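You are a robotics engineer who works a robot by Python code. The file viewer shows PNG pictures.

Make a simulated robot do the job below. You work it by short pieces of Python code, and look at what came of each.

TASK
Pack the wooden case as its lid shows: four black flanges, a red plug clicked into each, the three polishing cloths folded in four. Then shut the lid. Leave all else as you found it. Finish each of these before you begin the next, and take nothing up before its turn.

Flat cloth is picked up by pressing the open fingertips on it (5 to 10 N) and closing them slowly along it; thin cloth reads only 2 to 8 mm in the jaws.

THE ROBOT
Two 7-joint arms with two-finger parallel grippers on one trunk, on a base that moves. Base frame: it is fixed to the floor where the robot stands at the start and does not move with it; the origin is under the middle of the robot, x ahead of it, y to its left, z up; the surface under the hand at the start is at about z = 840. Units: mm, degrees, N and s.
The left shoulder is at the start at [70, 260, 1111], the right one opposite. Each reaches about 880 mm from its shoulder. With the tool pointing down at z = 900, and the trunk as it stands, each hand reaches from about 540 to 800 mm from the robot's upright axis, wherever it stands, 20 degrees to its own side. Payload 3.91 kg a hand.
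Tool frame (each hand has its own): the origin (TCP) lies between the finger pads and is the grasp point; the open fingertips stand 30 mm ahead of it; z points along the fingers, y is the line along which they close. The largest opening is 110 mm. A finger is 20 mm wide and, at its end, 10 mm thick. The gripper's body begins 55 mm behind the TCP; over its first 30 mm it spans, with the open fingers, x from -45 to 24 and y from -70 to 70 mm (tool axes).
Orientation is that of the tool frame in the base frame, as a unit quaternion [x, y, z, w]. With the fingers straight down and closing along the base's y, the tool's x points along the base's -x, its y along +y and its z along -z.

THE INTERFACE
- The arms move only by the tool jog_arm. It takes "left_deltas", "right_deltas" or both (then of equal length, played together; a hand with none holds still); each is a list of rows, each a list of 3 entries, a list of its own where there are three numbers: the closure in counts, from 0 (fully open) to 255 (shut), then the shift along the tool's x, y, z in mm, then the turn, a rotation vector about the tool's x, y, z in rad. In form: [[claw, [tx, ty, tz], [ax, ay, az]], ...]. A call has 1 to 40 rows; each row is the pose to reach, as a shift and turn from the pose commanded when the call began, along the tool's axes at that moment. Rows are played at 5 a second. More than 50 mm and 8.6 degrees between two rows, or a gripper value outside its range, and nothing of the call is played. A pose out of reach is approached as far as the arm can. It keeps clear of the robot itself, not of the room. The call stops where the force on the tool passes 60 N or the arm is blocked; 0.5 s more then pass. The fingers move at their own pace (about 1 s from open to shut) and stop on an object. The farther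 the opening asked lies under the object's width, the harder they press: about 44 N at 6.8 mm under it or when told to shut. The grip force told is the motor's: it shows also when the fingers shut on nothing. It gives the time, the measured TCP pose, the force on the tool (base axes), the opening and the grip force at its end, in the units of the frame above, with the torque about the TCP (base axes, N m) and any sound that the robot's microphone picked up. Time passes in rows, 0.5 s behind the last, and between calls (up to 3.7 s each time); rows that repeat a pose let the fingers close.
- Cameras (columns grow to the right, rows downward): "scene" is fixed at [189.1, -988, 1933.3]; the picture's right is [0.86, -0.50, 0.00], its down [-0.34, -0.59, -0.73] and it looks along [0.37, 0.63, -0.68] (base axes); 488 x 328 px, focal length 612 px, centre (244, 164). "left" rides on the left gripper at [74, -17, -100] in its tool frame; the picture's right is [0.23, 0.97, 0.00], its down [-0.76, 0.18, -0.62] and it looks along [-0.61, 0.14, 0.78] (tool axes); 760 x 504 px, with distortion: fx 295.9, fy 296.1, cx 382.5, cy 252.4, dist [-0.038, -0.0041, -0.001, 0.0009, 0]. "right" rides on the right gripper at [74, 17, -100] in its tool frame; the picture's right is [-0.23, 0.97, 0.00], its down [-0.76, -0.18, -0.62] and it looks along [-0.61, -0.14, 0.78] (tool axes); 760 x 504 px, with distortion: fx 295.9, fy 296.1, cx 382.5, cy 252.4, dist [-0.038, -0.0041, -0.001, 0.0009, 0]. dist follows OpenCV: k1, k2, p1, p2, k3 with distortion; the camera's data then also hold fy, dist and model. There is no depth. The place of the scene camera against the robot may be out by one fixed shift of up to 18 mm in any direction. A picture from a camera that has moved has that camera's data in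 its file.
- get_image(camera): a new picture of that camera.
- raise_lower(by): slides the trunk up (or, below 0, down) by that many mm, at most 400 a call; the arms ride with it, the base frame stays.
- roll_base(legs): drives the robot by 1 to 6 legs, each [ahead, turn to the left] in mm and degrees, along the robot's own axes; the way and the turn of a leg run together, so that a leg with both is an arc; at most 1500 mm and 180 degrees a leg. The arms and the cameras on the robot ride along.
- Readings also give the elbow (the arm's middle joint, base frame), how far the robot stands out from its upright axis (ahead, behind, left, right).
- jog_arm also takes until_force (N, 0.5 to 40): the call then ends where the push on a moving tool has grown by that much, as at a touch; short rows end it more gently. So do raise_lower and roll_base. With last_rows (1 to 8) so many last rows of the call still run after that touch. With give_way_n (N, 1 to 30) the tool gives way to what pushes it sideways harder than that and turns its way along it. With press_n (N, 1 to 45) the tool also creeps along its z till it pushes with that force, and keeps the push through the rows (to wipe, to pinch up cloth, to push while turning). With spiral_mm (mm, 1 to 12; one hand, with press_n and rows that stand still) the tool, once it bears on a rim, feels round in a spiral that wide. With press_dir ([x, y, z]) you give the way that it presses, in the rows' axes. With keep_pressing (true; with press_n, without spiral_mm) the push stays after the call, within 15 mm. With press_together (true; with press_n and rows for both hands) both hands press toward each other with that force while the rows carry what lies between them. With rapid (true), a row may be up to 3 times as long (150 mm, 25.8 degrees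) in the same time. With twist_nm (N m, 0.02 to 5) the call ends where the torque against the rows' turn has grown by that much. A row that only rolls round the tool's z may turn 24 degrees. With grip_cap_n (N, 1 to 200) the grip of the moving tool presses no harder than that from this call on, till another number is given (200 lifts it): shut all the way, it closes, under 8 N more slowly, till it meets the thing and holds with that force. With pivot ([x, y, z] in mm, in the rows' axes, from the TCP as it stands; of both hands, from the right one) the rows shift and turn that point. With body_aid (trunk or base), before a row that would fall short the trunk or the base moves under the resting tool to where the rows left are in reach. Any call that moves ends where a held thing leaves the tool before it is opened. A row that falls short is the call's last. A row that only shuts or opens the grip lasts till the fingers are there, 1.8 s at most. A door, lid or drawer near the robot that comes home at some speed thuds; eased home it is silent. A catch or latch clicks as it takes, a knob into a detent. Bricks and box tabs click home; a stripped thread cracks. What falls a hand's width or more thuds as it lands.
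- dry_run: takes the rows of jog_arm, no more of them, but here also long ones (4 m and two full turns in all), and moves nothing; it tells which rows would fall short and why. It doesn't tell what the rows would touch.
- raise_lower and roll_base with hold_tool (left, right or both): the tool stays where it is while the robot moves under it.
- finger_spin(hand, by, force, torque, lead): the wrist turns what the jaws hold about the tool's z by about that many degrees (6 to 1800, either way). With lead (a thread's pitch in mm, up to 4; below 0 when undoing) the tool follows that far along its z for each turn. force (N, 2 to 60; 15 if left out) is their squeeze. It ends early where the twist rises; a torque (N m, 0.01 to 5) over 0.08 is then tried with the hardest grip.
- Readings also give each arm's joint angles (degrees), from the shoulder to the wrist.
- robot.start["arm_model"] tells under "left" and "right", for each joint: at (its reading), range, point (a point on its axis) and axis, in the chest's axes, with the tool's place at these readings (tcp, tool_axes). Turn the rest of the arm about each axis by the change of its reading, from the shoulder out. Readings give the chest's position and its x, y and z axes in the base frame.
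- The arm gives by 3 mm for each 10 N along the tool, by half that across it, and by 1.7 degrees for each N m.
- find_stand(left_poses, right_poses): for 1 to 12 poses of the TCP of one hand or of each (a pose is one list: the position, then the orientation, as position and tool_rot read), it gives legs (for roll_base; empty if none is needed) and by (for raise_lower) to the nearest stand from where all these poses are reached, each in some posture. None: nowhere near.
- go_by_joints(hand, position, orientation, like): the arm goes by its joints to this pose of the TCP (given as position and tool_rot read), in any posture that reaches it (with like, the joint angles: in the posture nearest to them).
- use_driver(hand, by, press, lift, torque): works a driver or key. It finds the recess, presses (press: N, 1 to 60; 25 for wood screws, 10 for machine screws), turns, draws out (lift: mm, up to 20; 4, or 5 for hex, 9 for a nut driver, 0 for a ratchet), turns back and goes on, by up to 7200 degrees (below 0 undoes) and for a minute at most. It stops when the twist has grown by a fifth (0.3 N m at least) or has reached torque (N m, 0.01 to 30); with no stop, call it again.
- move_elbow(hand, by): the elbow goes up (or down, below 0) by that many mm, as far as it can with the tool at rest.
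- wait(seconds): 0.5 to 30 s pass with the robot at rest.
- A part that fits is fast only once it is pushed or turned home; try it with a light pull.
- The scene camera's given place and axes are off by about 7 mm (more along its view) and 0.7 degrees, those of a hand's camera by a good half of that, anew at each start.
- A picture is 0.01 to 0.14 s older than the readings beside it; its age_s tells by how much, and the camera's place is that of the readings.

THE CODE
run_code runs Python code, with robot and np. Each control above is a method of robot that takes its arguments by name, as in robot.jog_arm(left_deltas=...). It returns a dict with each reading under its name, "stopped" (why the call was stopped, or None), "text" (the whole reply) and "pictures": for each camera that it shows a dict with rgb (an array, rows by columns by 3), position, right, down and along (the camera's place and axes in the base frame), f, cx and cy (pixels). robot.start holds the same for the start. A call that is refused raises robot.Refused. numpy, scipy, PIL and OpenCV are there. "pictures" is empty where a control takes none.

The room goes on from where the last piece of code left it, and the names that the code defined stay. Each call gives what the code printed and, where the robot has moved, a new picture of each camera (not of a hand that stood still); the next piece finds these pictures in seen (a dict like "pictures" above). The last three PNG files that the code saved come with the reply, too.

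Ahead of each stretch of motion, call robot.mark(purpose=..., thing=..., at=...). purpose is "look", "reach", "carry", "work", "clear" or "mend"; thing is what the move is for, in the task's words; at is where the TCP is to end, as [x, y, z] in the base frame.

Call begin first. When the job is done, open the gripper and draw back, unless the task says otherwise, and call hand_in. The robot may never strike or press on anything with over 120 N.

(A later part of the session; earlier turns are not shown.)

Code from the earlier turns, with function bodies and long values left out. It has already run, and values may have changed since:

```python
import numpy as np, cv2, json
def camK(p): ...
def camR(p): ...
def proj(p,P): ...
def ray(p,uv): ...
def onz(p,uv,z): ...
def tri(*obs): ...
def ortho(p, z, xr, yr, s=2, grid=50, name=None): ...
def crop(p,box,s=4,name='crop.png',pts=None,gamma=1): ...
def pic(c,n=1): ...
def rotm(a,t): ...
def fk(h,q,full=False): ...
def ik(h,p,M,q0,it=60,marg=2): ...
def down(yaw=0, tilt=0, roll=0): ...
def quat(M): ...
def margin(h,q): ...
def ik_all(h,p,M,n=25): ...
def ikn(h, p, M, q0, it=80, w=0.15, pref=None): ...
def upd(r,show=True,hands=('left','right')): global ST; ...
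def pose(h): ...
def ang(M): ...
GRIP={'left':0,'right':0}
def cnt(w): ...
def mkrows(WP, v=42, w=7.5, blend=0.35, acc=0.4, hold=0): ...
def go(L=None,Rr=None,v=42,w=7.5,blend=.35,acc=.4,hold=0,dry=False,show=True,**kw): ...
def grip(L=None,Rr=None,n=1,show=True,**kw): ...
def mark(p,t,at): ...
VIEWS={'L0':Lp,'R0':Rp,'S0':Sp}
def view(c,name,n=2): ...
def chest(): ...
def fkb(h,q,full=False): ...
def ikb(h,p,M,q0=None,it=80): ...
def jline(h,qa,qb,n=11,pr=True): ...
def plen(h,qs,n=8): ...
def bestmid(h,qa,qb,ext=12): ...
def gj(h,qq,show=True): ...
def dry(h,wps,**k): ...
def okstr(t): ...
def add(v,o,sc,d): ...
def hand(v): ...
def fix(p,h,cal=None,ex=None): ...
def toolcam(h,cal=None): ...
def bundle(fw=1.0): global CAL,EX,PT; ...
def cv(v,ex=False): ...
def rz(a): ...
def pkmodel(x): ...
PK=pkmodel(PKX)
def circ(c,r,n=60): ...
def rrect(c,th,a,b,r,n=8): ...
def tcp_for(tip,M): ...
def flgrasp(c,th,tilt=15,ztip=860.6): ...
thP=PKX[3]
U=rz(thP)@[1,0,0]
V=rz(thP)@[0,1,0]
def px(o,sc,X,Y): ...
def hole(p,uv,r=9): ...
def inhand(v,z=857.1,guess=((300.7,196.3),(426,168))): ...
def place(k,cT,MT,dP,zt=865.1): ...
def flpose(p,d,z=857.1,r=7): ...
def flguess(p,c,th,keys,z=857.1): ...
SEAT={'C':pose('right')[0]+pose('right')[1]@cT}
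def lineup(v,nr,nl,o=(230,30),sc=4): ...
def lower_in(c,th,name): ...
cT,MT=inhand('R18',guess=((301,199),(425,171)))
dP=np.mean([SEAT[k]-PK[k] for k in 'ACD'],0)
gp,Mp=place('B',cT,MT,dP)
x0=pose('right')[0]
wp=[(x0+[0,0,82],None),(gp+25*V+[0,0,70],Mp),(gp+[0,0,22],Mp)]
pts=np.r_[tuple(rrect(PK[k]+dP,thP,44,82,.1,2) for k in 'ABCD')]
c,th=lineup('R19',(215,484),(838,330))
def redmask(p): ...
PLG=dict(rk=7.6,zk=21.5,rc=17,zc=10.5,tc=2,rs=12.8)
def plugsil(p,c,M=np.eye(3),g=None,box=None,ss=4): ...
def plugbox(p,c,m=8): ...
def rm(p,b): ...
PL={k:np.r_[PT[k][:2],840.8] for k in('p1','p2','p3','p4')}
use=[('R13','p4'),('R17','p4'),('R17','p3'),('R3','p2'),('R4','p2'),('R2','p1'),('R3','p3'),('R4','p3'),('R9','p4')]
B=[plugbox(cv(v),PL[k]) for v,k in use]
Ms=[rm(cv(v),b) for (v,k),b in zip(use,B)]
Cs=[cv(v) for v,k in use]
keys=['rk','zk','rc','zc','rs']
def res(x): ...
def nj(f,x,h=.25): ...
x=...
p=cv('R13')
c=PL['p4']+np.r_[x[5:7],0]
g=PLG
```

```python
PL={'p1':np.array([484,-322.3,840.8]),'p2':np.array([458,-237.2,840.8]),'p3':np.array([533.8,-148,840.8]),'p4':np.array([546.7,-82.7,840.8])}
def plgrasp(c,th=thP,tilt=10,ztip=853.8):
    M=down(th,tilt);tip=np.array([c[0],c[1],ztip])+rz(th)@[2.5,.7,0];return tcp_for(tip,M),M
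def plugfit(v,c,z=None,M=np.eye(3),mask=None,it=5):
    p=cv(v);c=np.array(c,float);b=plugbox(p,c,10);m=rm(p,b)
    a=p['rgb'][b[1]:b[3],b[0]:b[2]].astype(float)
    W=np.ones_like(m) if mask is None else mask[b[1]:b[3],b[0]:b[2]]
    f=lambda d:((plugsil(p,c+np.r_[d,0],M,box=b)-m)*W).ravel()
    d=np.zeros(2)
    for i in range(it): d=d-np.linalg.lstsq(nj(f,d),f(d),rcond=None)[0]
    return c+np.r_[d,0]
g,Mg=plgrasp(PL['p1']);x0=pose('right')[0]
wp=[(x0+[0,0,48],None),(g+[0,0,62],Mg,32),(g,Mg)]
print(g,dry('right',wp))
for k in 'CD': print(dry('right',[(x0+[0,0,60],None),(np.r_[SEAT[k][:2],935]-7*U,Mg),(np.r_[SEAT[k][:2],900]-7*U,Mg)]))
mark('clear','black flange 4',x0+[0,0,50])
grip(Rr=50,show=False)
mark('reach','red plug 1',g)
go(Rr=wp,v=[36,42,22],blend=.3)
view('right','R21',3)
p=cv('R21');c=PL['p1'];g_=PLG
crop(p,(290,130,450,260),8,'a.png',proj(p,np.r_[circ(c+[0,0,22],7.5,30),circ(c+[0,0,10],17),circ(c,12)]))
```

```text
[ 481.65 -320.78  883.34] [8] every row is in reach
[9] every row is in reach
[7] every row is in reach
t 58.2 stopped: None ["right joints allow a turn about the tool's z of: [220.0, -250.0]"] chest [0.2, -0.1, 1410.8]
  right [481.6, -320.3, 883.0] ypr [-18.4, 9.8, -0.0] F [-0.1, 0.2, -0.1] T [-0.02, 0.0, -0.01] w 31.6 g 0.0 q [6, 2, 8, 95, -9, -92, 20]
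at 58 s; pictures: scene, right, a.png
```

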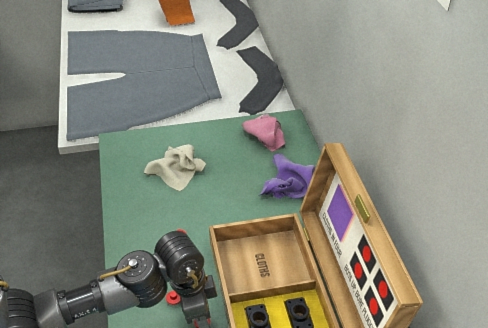

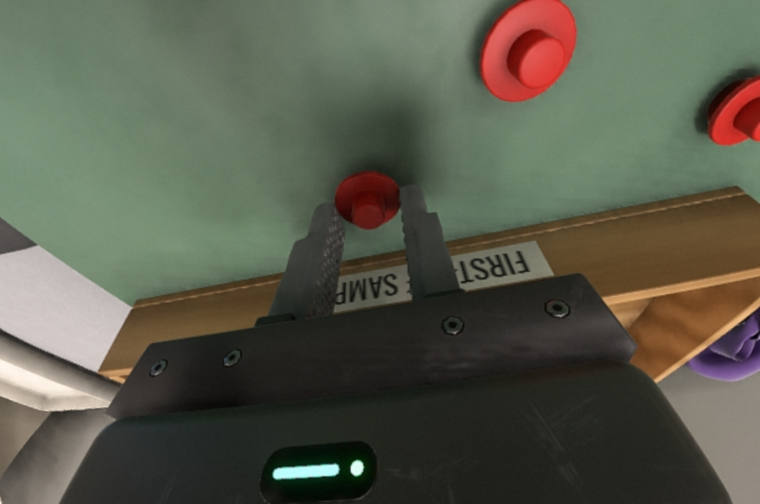

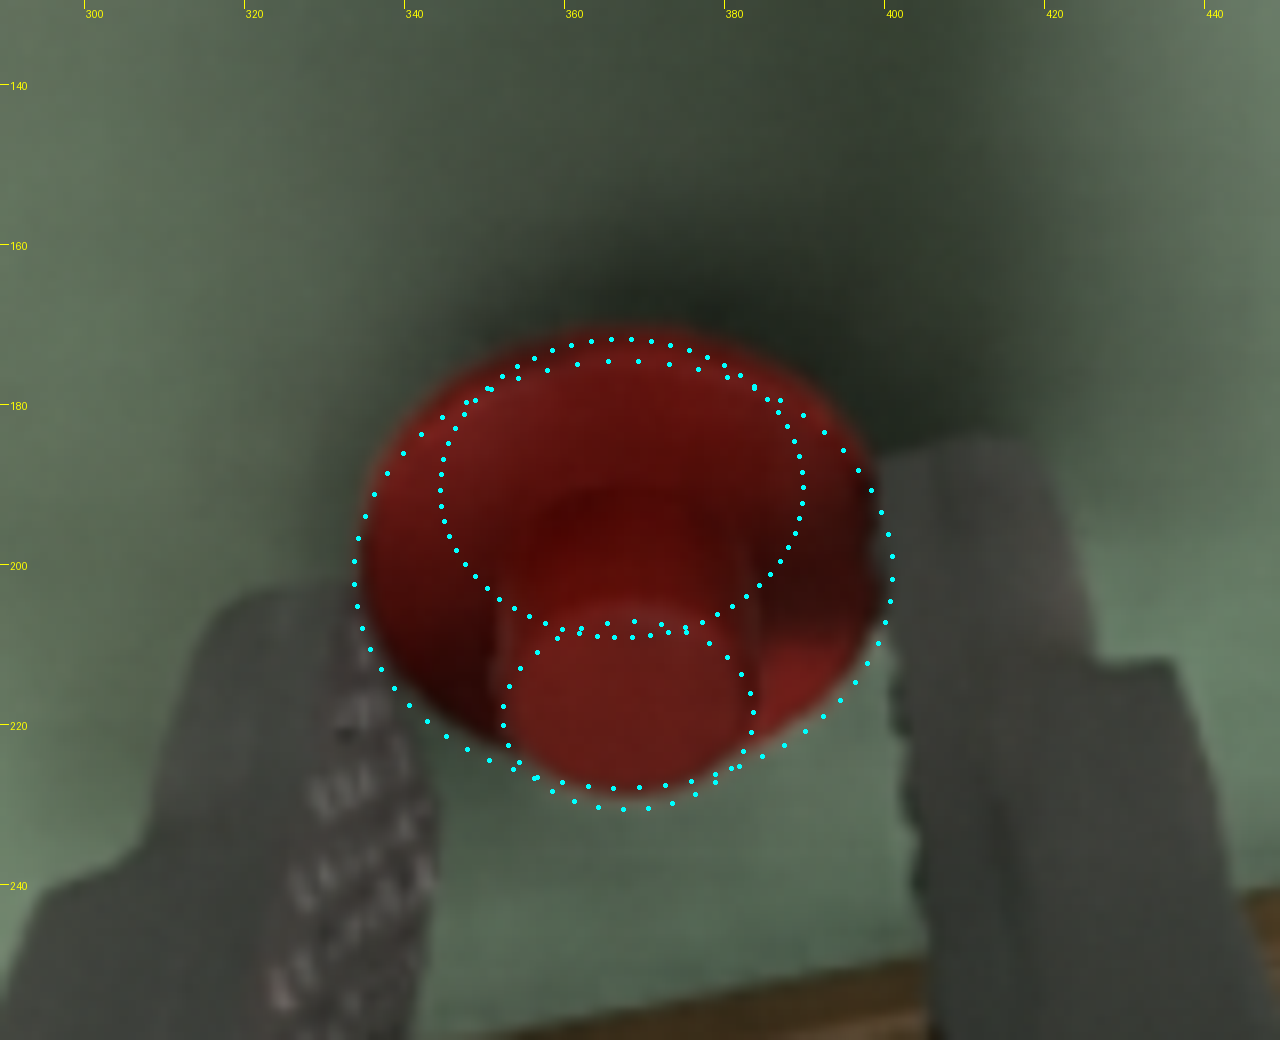

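```python
def plug_inhand(v,guess):
    # finger areas are left out of the fit
    p=cv(v);mask=np.ones((504,760),np.uint8)
    cv2.fillPoly(mask,[np.array([(356,192),(325,194),(300,300),(365,300),(365,225)]),np.array([(377,186),(404,183),(430,300),(385,300)])],0)
    c=plugfit(v,guess,mask=mask);x,T=VIEWS[v]['tool'];return T.T@(c-x),T.T@np.eye(3),c
grip(Rr=0,n=1)
view('right','R22',3)
pT,PM,c=plug_inhand('R22',PL['p1']-1.3*U);print(pT,c)
p=cv('R22');crop(p,(310,150,430,250),8,'a.png',proj(p,np.r_[circ(c+[0,0,22],7.5,30),circ(c+[0,0,10],17),circ(c,12)]),gamma=.7)
PL['p2']=plugfit('R21',PL['p2']);print(PL['p2'])
Mp=down(thP,10)
def plug_at(c,zb,M=None):
    M=Mp if M is None else M;return np.r_[c[:2],zb]-M@pT
gp=plug_at(SEAT['C']-.6*U+.3*V,868.1);x0=pose('right')[0]
wp=[(x0+[2,0,70],Mp),(gp-25*U+20*V+[0,0,46],Mp),(gp+[0,0,26],Mp)]
print(dry('right',wp))
mark('carry','red plug 1',gp)
go(Rr=wp,v=[32,42,24],blend=.3)
view('right','R23',3)
p=cv('R23');c=SEAT['C']
crop(p,(280,100,460,250),7,'b.png',proj(p,np.r_[circ(np.r_[c[:2],876.1],13),circ(np.r_[c[:2],876.1],18)]),gamma=.6)
```

```text
t 59.2 stopped: None ["right joints allow a turn about the tool's z of: [220.0, -250.0]"] chest [-0.0, 0.1, 1410.8]
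  right [481.6, -320.5, 883.5] ypr [-18.4, 9.9, -0.0] F [-0.1, 0.0, 1.6] T [0.01, 0.01, -0.01] w 14.3 g 44.0 q [6, 2, 8, 95, -9, -92, 19]
[ 5.09 -0.01 42.46] [ 483.75 -321.25  840.8 ]
[ 458.52 -237.48  840.8 ]
[10] every row is in reach
t 61.9 stopped: None ["right joints allow a turn about the tool's z of: [320.0, -310.0]"] chest [0.3, -0.4, 1410.8]
  right [628.7, -511.1, 935.7] ypr [-18.4, 9.7, 0.1] F [0.3, 0.4, -0.1] T [-0.06, 0.06, -0.02] w 14.3 g 43.8 q [38, 17, 20, 51, -12, -82, 4]
at 62 s; pictures: scene, right, a.png, b.png
```

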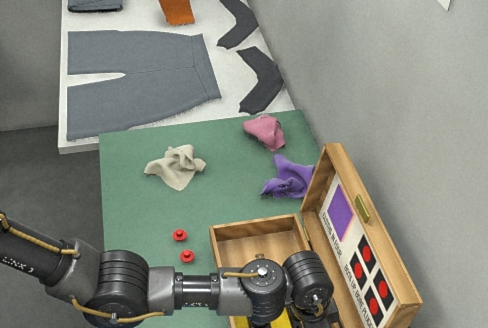

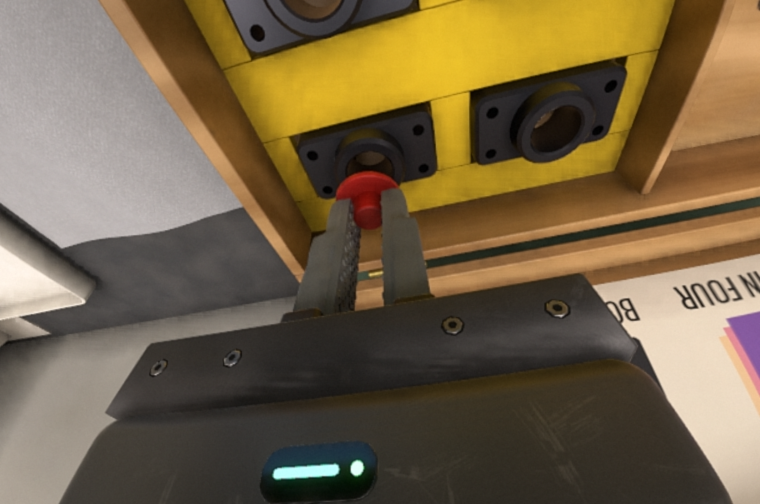

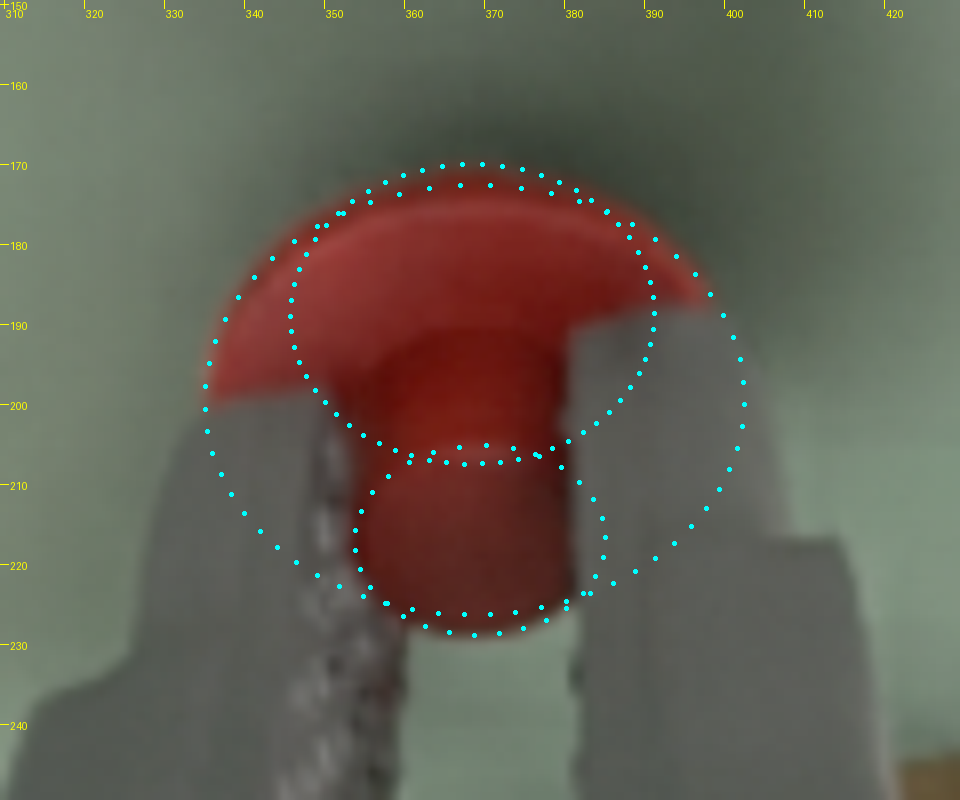

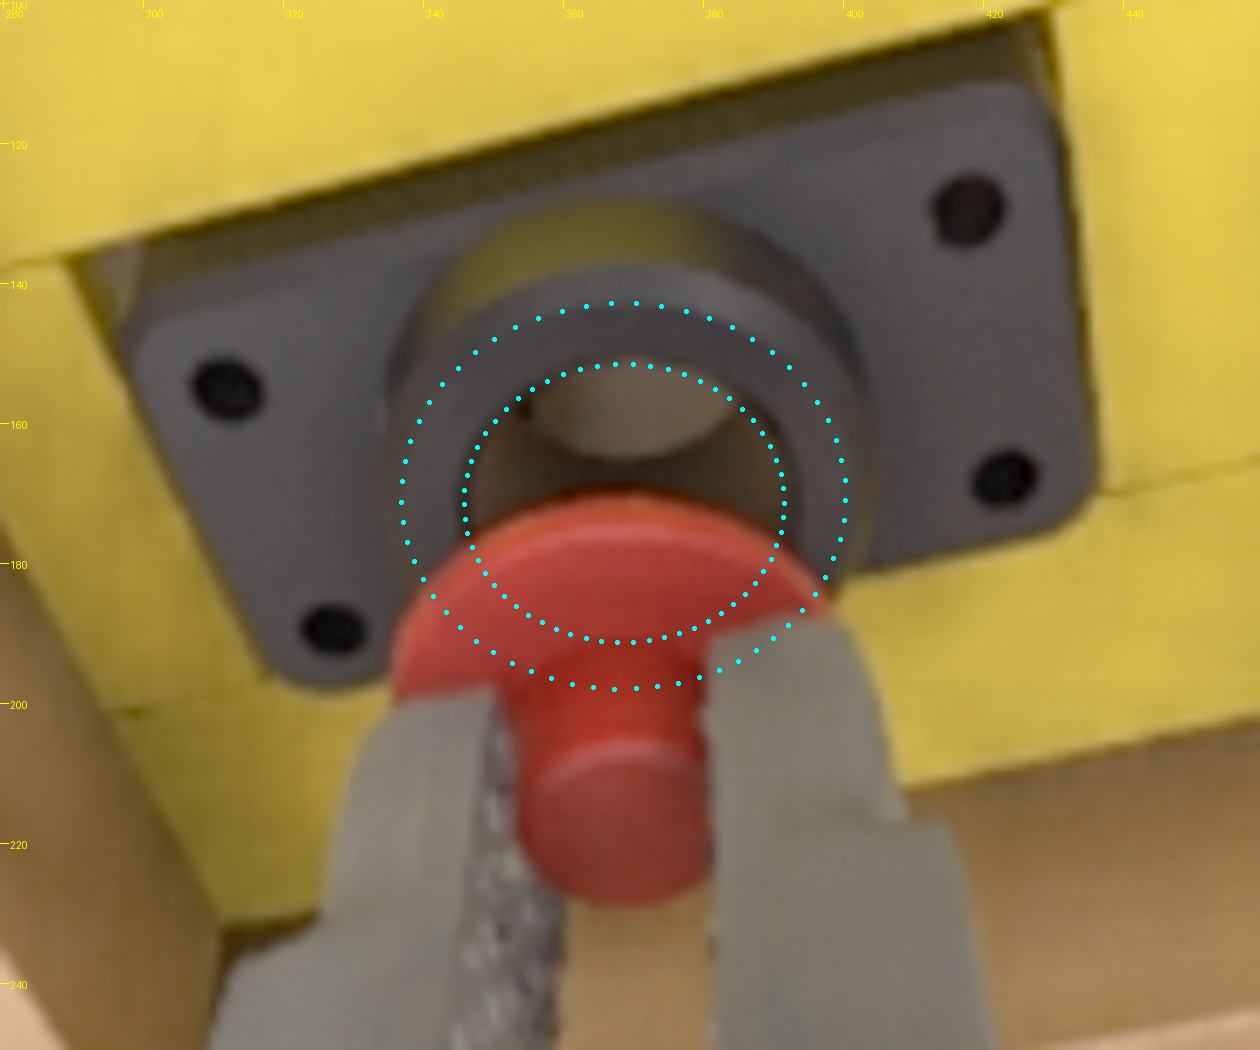

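```python
p=cv('R23');cF,thF=flpose(p,flguess(p,SEAT['C'],thP,'abcd',865.1),865.1,r=8)
pT[1]=-.5
gp=plug_at(cF,868.1);print(gp-pose('right')[0],gp)
mark('work','red plug 1',gp)
r=go(Rr=[(gp+[0,0,16],Mp),(gp-[0,0,12],Mp)],v=4,until_force=30,blend=.25)
view('right','R24',3)
crop(cv('R24'),(280,120,460,260),7,'b.png',gamma=.6)
```

```text
c [ 631.27 -511.31] th -18.55 res 0.2
[  0.49   1.01 -24.9 ] [ 629.19 -510.09  910.8 ]
t 64.6 stopped: None ["right joints allow a turn about the tool's z of: [250.0, -230.0]", 'heard: snap'] chest [-3.7, 2.9, 1410.9]
  right [628.5, -509.8, 912.5] ypr [-18.8, 10.4, -0.0] F [-3.8, 2.6, 23.5] T [0.05, 0.22, -0.02] w 14.3 g 44.1 q [39, 18, 18, 44, -10, -76, 4]
at 65 s; pictures: scene, right, left, b.png
```

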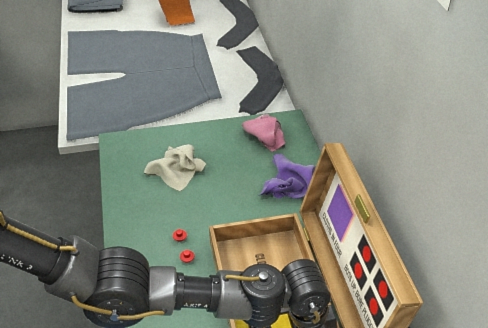

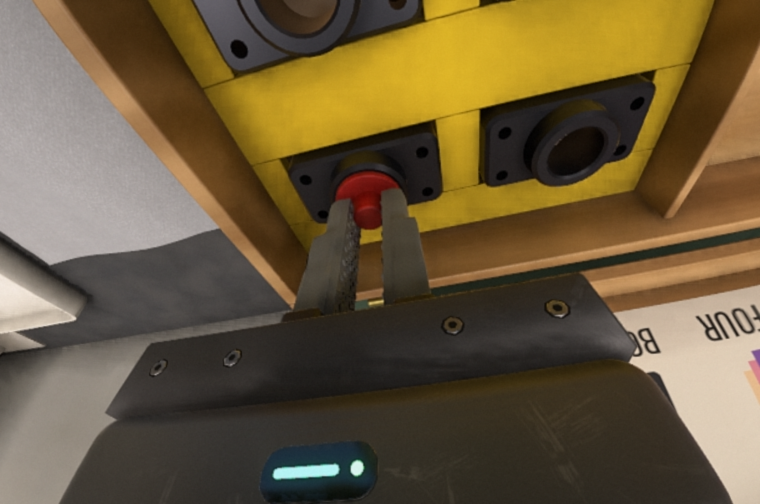

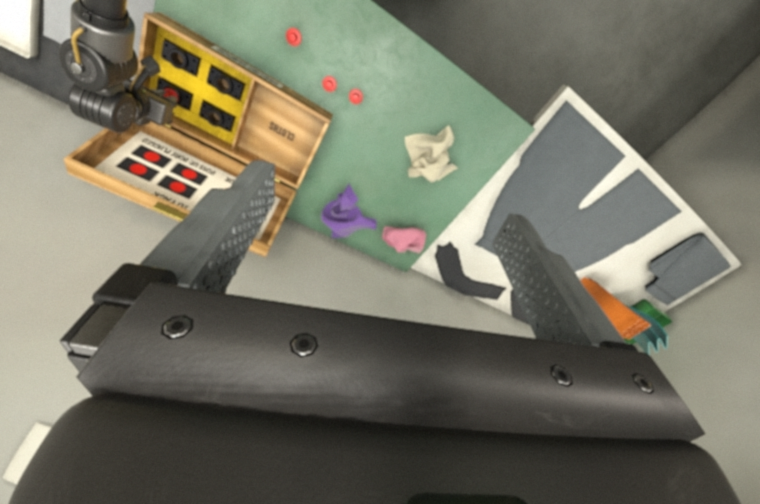

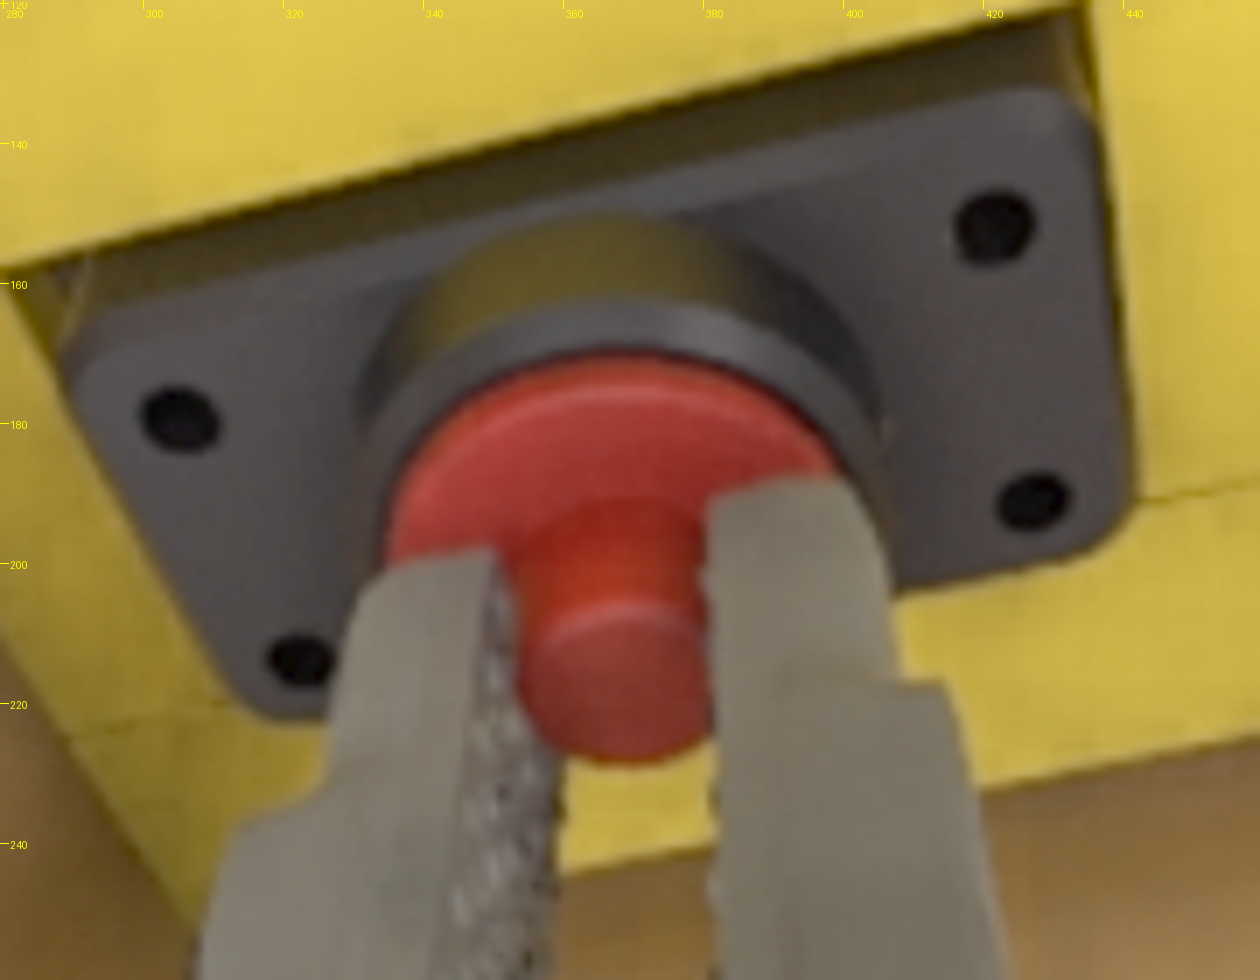

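```python
def rel(h,deltas,width=None,show=True,**kw):
    # base-frame shifts from the commanded pose
    T=pose(h)[1]
    if width is not None: GRIP[h]=int(round(cnt(width)))
    return upd(robot.jog_arm(**{h+'_deltas':[[GRIP[h],[float(a) for a in T.T@np.array(d,float)],[0,0,0]] for d in deltas]},**kw),show,(h,))
r=rel('right',[(0,0,6),(0,0,12),(0,0,15.5),(0,0,15.5),(0,0,15.5)])
view('right','R25',3)
crop(cv('R25'),(280,120,460,260),7,'b.png',gamma=.6)
```

```text
t 65.8 stopped: None ["right joints allow a turn about the tool's z of: [320.0, -320.0]"] chest [0.6, -0.6, 1410.6]
  right [629.0, -510.2, 912.7] ypr [-18.7, 10.0, 0.0] F [0.3, 0.6, -4.1] T [-0.05, 0.06, -0.02] w 14.3 g 44.2 q [38, 17, 19, 46, -11, -77, 4]
at 66 s; pictures: scene, left, b.png
```

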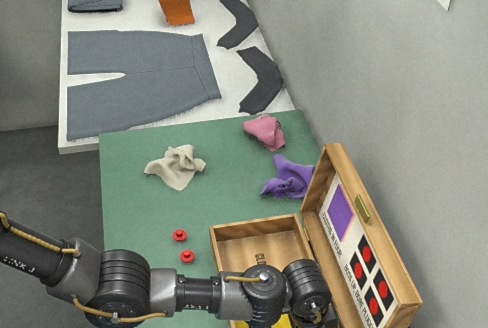

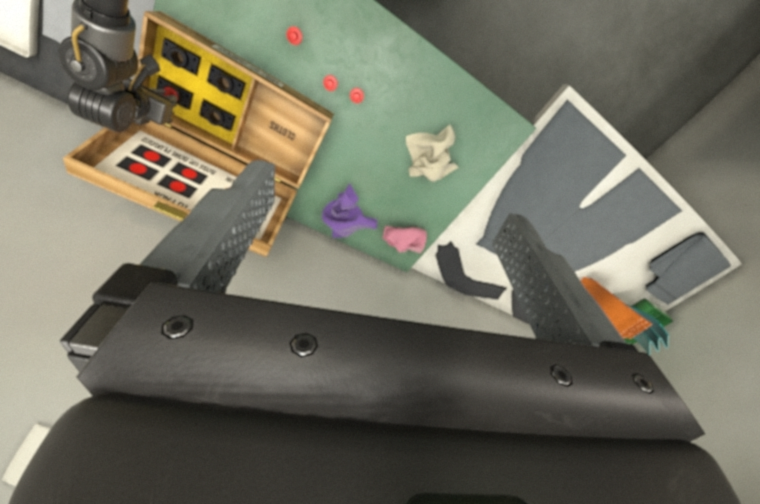

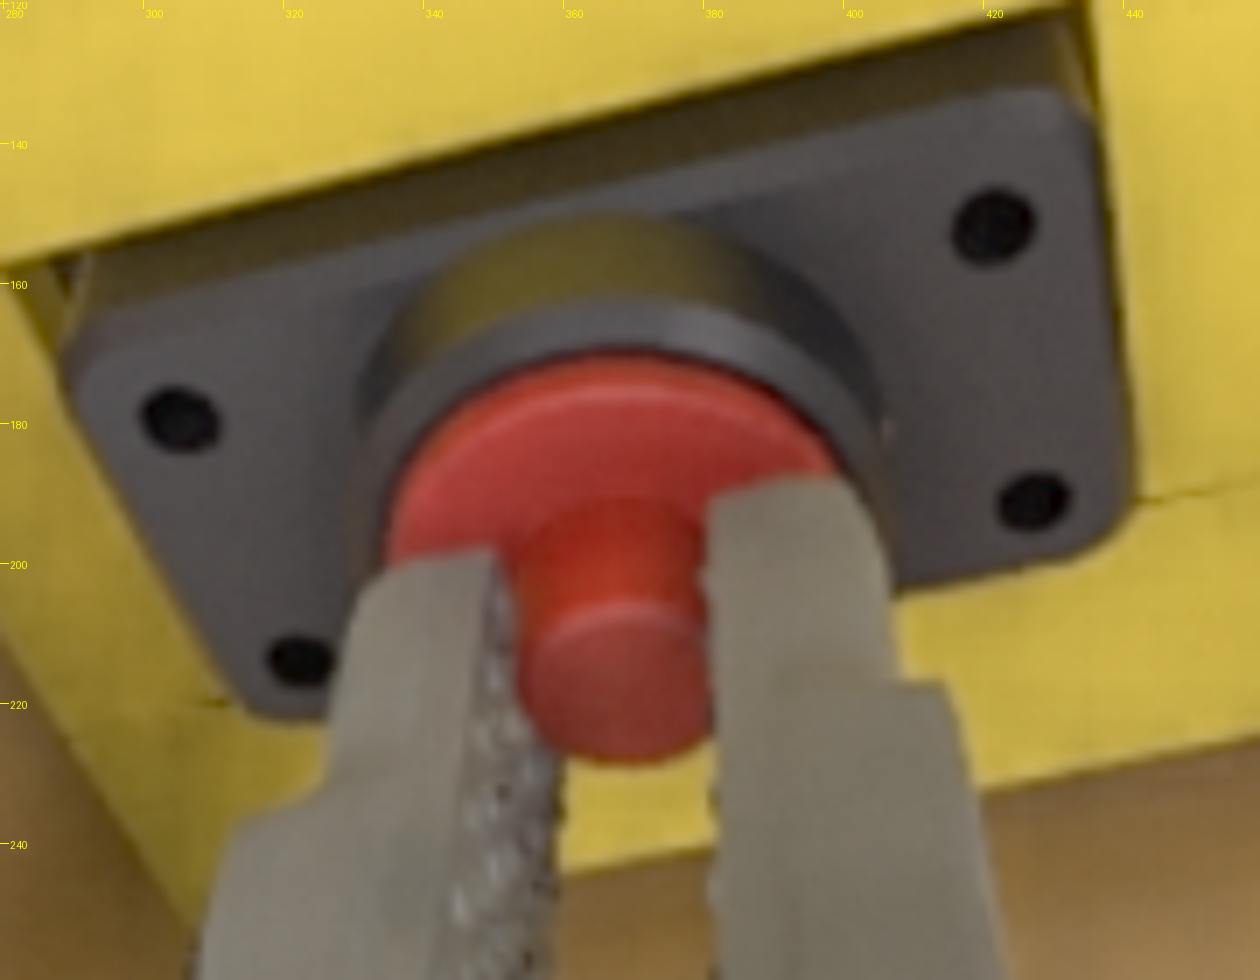

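```python
NV=[26]
def nv(c='right',n=3):
    k={'right':'R','left':'L','scene':'S'}[c]+str(NV[0]);NV[0]+=1;view(c,k,n);return k
def fetch_plug(i,k,pk,prev):
    global pT,Mp
    x0=pose('right')[0];g,Mg=plgrasp(PL[k]-.6*U)
    mark('clear',prev,x0+[0,0,35])
    rel('right',[(0,0,-1)],width=31,show=False)
    d=g-x0;d[2]=0;d/=np.linalg.norm(d)
    wp=[(x0+[0,0,36],None),(np.r_[(g-10*d)[:2],948],Mg),(g,Mg)]
    t=dry('right',wp)
    if 'every' not in t: print(t);return
    mark('reach',f'red plug {i}',g)
    go(Rr=wp,v=[32,42,24],blend=.3)
    v=nv(n=2);p=cv(v);c=plugfit(v,PL[k]);x,T=pose('right');o=T.T@(c-x);print('plug in tool',o)
    if abs(o[1])>4 or not 1<o[0]<9: return
    grip(Rr=0,n=1)
    v=nv();pT,PM,c=plug_inhand(v,c);print(pT,c);pT[1]=-.5
    p=cv(v);crop(p,(310,150,430,250),6,'a.png',proj(p,np.r_[circ(c+[0,0,22],7.5,30),circ(c+[0,0,10],17),circ(c,12)]),gamma=.7)
    Mp=down(thP,10);gp=plug_at(SEAT[pk]-.3*U+.3*V,869.8);x0=pose('right')[0]
    wp=[(x0+[2,0,72],Mp),(gp+25*d+[0,0,44],Mp),(gp+[0,0,24],Mp)]
    d=x0-gp;d[2]=0;d/=np.linalg.norm(d);wp[1]=(gp+20*d+[0,0,44],Mp)
    t=dry('right',wp)
    if 'every' not in t: print(t);return
    mark('carry',f'red plug {i}',gp)
    go(Rr=wp,v=[32,42,24],blend=.3)
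    v=nv();p=cv(v);cF,thF=flpose(p,flguess(p,SEAT[pk],thP,'abcd',865.1),865.1,r=8)
    crop(p,(280,100,460,250),5,'b.png',proj(p,np.r_[circ(np.r_[cF[:2],876.1],13),circ(np.r_[cF[:2],876.1],18)]),gamma=.6)
    return cF
def press_plug(i,cF):
    gp=plug_at(cF,869.8);print('shift',gp-pose('right')[0])
    mark('work',f'red plug {i}',gp)
    r=go(Rr=[(gp+[0,0,14],Mp),(gp-[0,0,13.7],Mp)],v=4,until_force=30,blend=.25)
    if 'snap' not in r['text'] and 'click' not in r['text']: return False
    F=r['right_contact_force'][2];up=F*.58+1.6
    r=rel('right',[(0,0,up*.4),(0,0,up*.8),(0,0,up),(0,0,up)])
    v=nv(n=2);crop(cv(v),(280,120,460,260),5,'c.png',gamma=.6)
    return r['right_contact_force'][2]<-2
cF=fetch_plug(2,'p2','D','red plug 1')
```

```text
t 69.7 stopped: None ["right joints allow a turn about the tool's z of: [200.0, -260.0]"] chest [0.1, -0.1, 1410.8]
  right [454.9, -235.2, 882.8] ypr [-18.3, 10.1, -0.1] F [-0.4, 0.7, 2.1] T [0.0, 0.05, -0.01] w 31.3 g 0.5 q [3, 4, -8, 100, -8, -93, 35]
plug in tool [ 3.98 -0.08 41.95]
t 70.5 stopped: None ["right joints allow a turn about the tool's z of: [200.0, -260.0]"] chest [-0.1, -0.0, 1410.8]
  right [454.8, -235.3, 883.4] ypr [-18.3, 10.1, -0.1] F [-0.1, 0.0, 3.1] T [-0.06, 0.0, -0.01] w 14.3 g 43.4 q [3, 4, -8, 100, -8, -94, 35]
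[ 3.07 -0.19 42.73] [ 458.98 -236.97  840.8 ]
t 73.4 stopped: None ["right joints allow a turn about the tool's z of: [310.0, -320.0]"] chest [0.3, -0.2, 1411.2]
  right [659.4, -412.1, 935.2] ypr [-18.7, 10.1, 0.0] F [0.2, 0.3, -0.2] T [-0.06, 0.03, -0.01] w 14.3 g 44.2 q [39, 11, 10, 53, -10, -82, 15]
c [ 663.7  -413.91] th -18.04 res 0.28
at 73 s; pictures: scene, right, a.png, b.png
```

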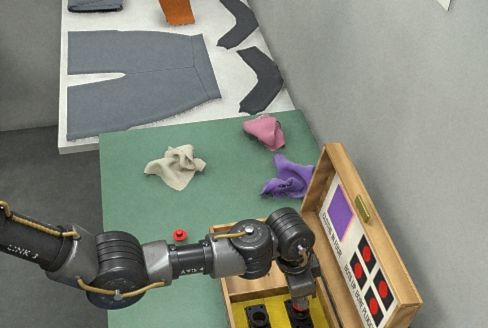

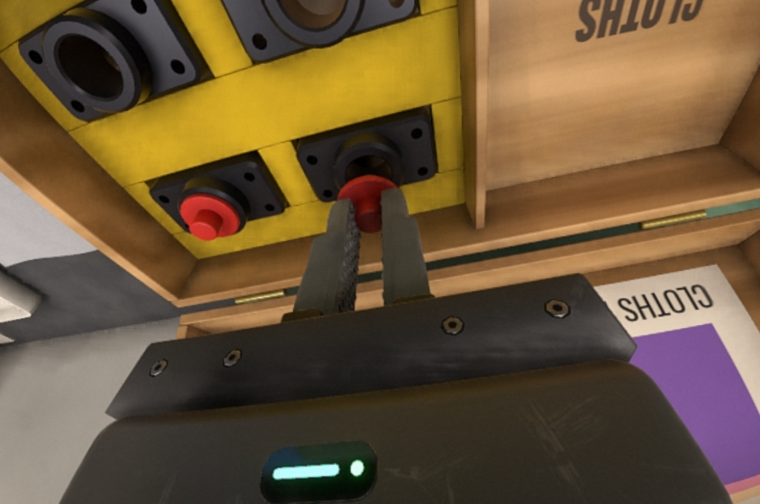

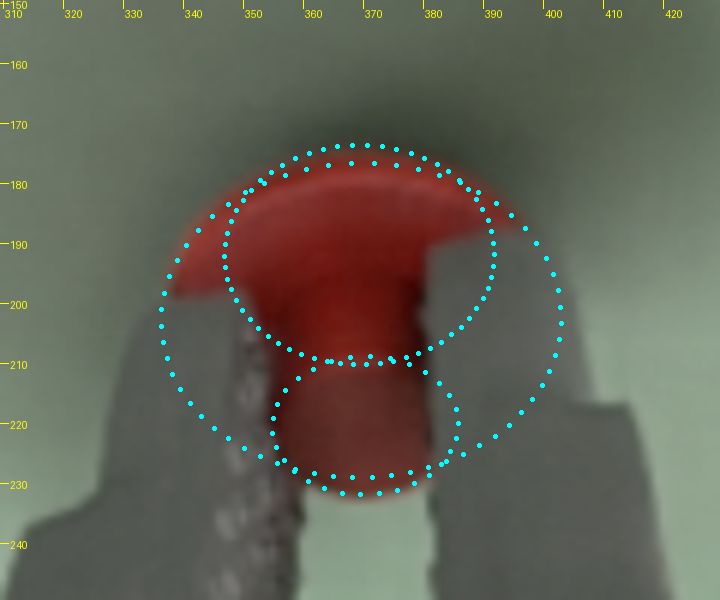

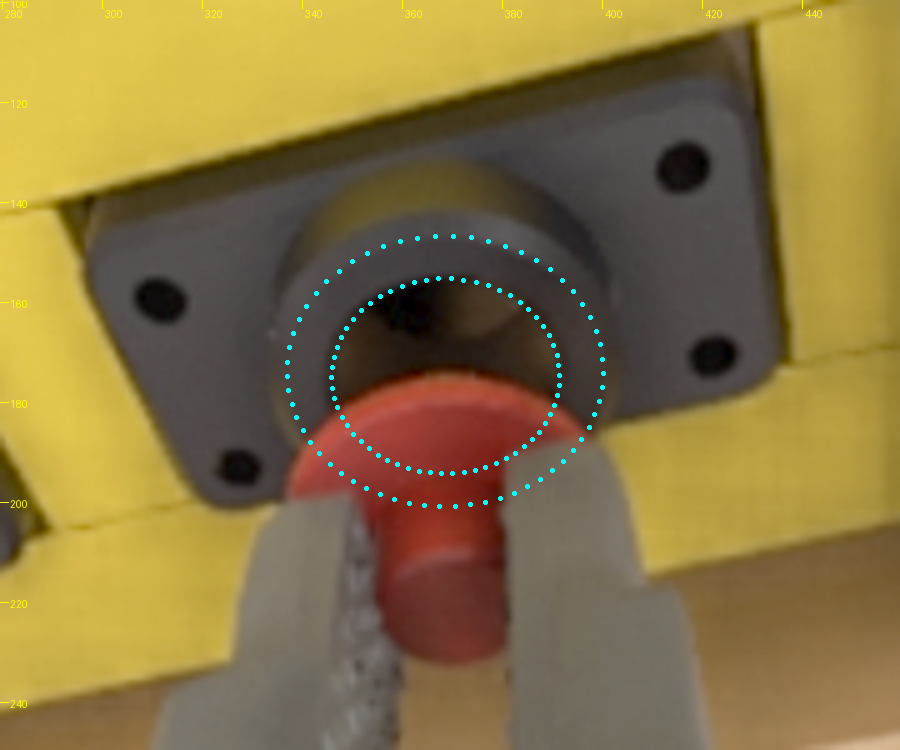

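```python
ok=press_plug(2,cF);print(ok)
if ok: cF=fetch_plug(3,'p3','A','red plug 2')
```

```text
shift [  0.29   0.06 -22.79]
t 76.3 stopped: None ["right joints allow a turn about the tool's z of: [240.0, -250.0]", 'heard: snap'] chest [-4.7, 2.2, 1411.4]
  right [659.1, -411.6, 912.4] ypr [-18.3, 10.4, -0.1] F [-5.3, 0.1, 24.3] T [-0.06, 0.2, -0.01] w 14.3 g 43.7 q [40, 11, 8, 45, -9, -76, 14]
t 77.1 stopped: None ["right joints allow a turn about the tool's z of: [310.0, -320.0]"] chest [0.8, -0.4, 1410.9]
  right [659.5, -411.8, 912.6] ypr [-18.2, 9.9, -0.0] F [-0.1, 0.5, -3.1] T [-0.04, 0.04, -0.02] w 14.3 g 43.3 q [39, 11, 9, 48, -10, -78, 14]
True
t 81.3 stopped: None ["right joints allow a turn about the tool's z of: [150.0, -360.0]"] chest [0.2, -0.2, 1411.2]
  right [531.0, -146.8, 883.0] ypr [-18.2, 9.9, -0.2] F [0.1, 0.2, -0.2] T [-0.04, 0.02, -0.01] w 31.3 g 0.1 q [17, 0, -22, 82, -1, -90, 40]
plug in tool [ 4.67 -0.29 42.02]
t 82.1 stopped: None ["right joints allow a turn about the tool's z of: [150.0, -360.0]"] chest [0.1, 0.1, 1411.2]
  right [531.1, -146.6, 883.5] ypr [-18.2, 9.9, -0.0] F [0.1, 0.7, 1.3] T [-0.01, 0.03, -0.02] w 13.8 g 43.9 q [17, 0, -22, 82, -1, -90, 40]
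[ 3.44 -0.32 42.74] [ 534.74 -148.17  840.8 ]
t 85.2 stopped: None ["right joints allow a turn about the tool's z of: [260.0, -240.0]"] chest [0.2, -0.1, 1411.2]
  right [543.1, -482.2, 935.8] ypr [-18.7, 9.9, 0.1] F [0.0, 0.2, -0.4] T [-0.03, -0.01, -0.02] w 13.5 g 44.2 q [22, 9, 27, 80, -7, -94, -2]
c [ 548.5  -484.12] th -18.33 res 0.17
at 85 s; pictures: scene, right, c.png, a.png, b.png
```

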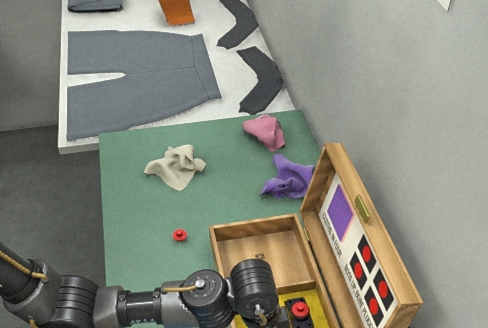

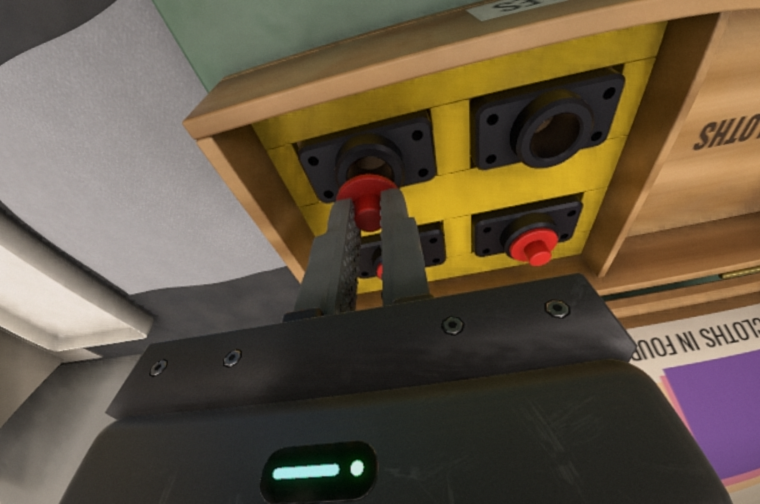

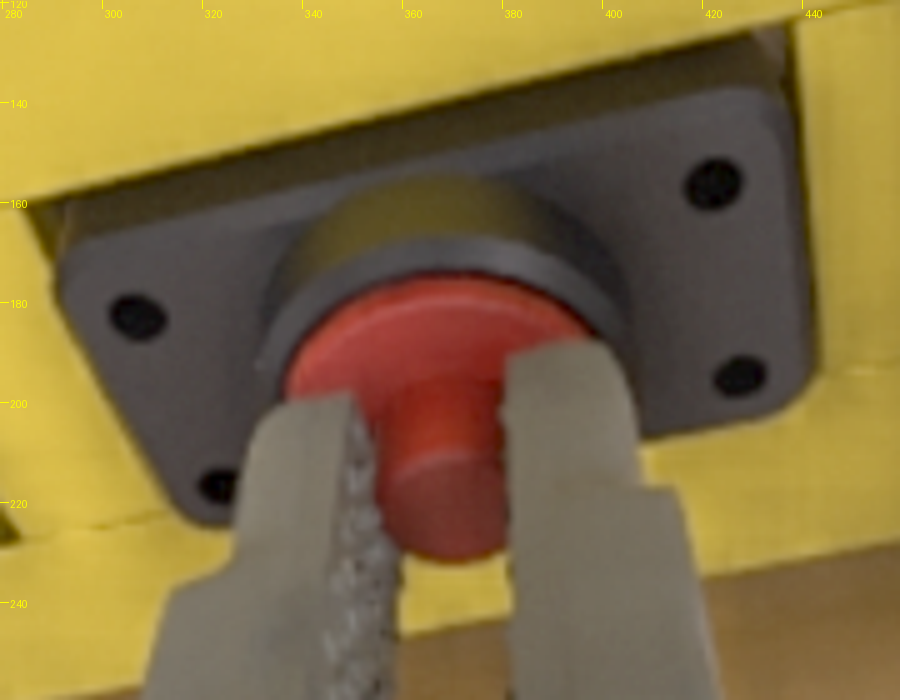

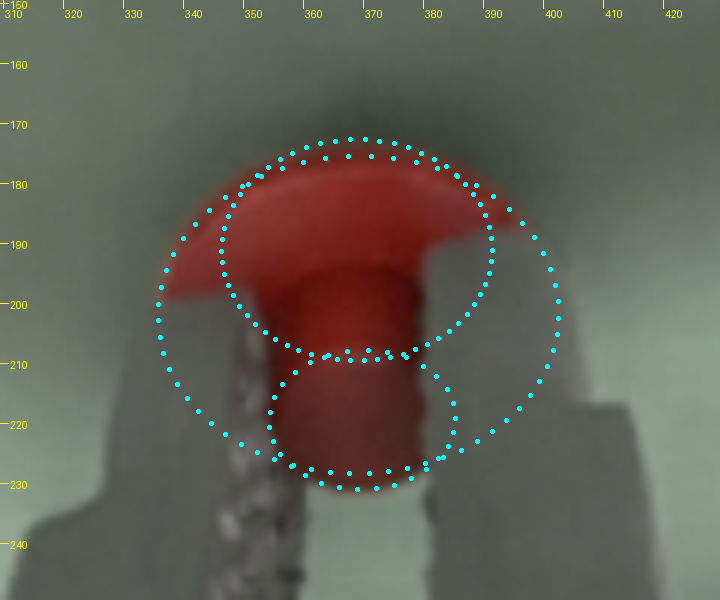

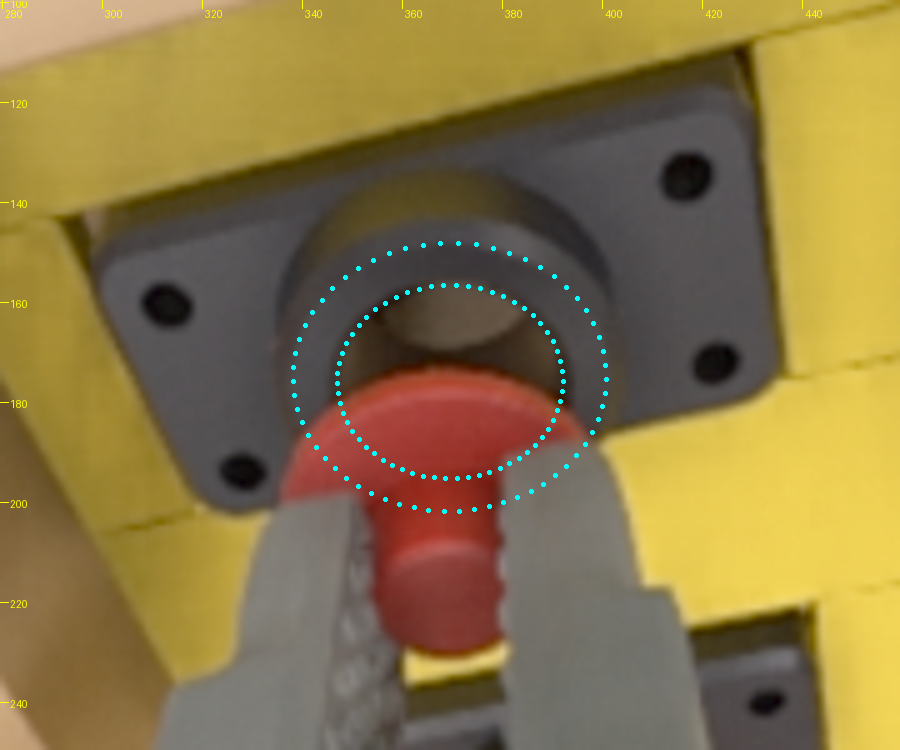

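```python
ok=press_plug(3,cF);print(ok)
if ok: cF=fetch_plug(4,'p4','B','red plug 3')
```

```text
shift [  1.72  -0.17 -23.31]
t 87.8 stopped: None ["right joints allow a turn about the tool's z of: [330.0, -280.0]", 'heard: snap'] chest [-3.6, 2.7, 1411.5]
  right [544.6, -481.9, 912.3] ypr [-18.2, 11.0, -0.2] F [-2.9, 0.8, 24.1] T [-0.02, 0.13, -0.04] w 13.5 g 44.2 q [22, 10, 26, 75, -7, -88, -2]
t 88.7 stopped: None ["right joints allow a turn about the tool's z of: [330.0, -280.0]"] chest [0.7, -0.6, 1410.8]
  right [545.9, -482.8, 912.6] ypr [-18.2, 10.2, -0.1] F [-0.5, 1.4, -2.9] T [-0.07, 0.09, -0.04] w 13.5 g 44.2 q [22, 10, 26, 76, -7, -90, -2]
True
t 93.7 stopped: None ["right joints allow a turn about the tool's z of: [90.0, -360.0]"] chest [-0.2, 0.2, 1411.3]
  right [546.1, -81.3, 883.1] ypr [-18.7, 10.2, -0.3] F [-0.1, 0.7, 1.9] T [0.0, 0.01, -0.01] w 30.5 g 0.3 q [23, -4, -30, 73, 5, -88, 44]
plug in tool [ 5.5  -1.84 42.  ]
t 94.5 stopped: None ["right joints allow a turn about the tool's z of: [90.0, -360.0]"] chest [-0.3, 0.1, 1411.3]
  right [546.2, -81.2, 883.7] ypr [-18.8, 10.3, -0.2] F [0.0, 0.8, 4.1] T [0.0, 0.04, -0.01] w 14.0 g 44.7 q [23, -4, -30, 73, 5, -88, 43]
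[ 5.96 -0.11 42.52] [547.74 -81.97 840.8 ]
t 98.2 stopped: None ["right joints allow a turn about the tool's z of: [320.0, -290.0]"] chest [0.2, -0.3, 1411.2]
  right [581.6, -384.9, 934.1] ypr [-18.2, 9.9, -0.0] F [0.2, 0.3, -0.1] T [-0.02, 0.02, -0.03] w 14.0 g 43.9 q [24, 6, 12, 79, -3, -94, 8]
c [ 582.39 -386.11] th -18.34 res 0.21
at 98 s; pictures: scene, right, c.png, a.png, b.png
```

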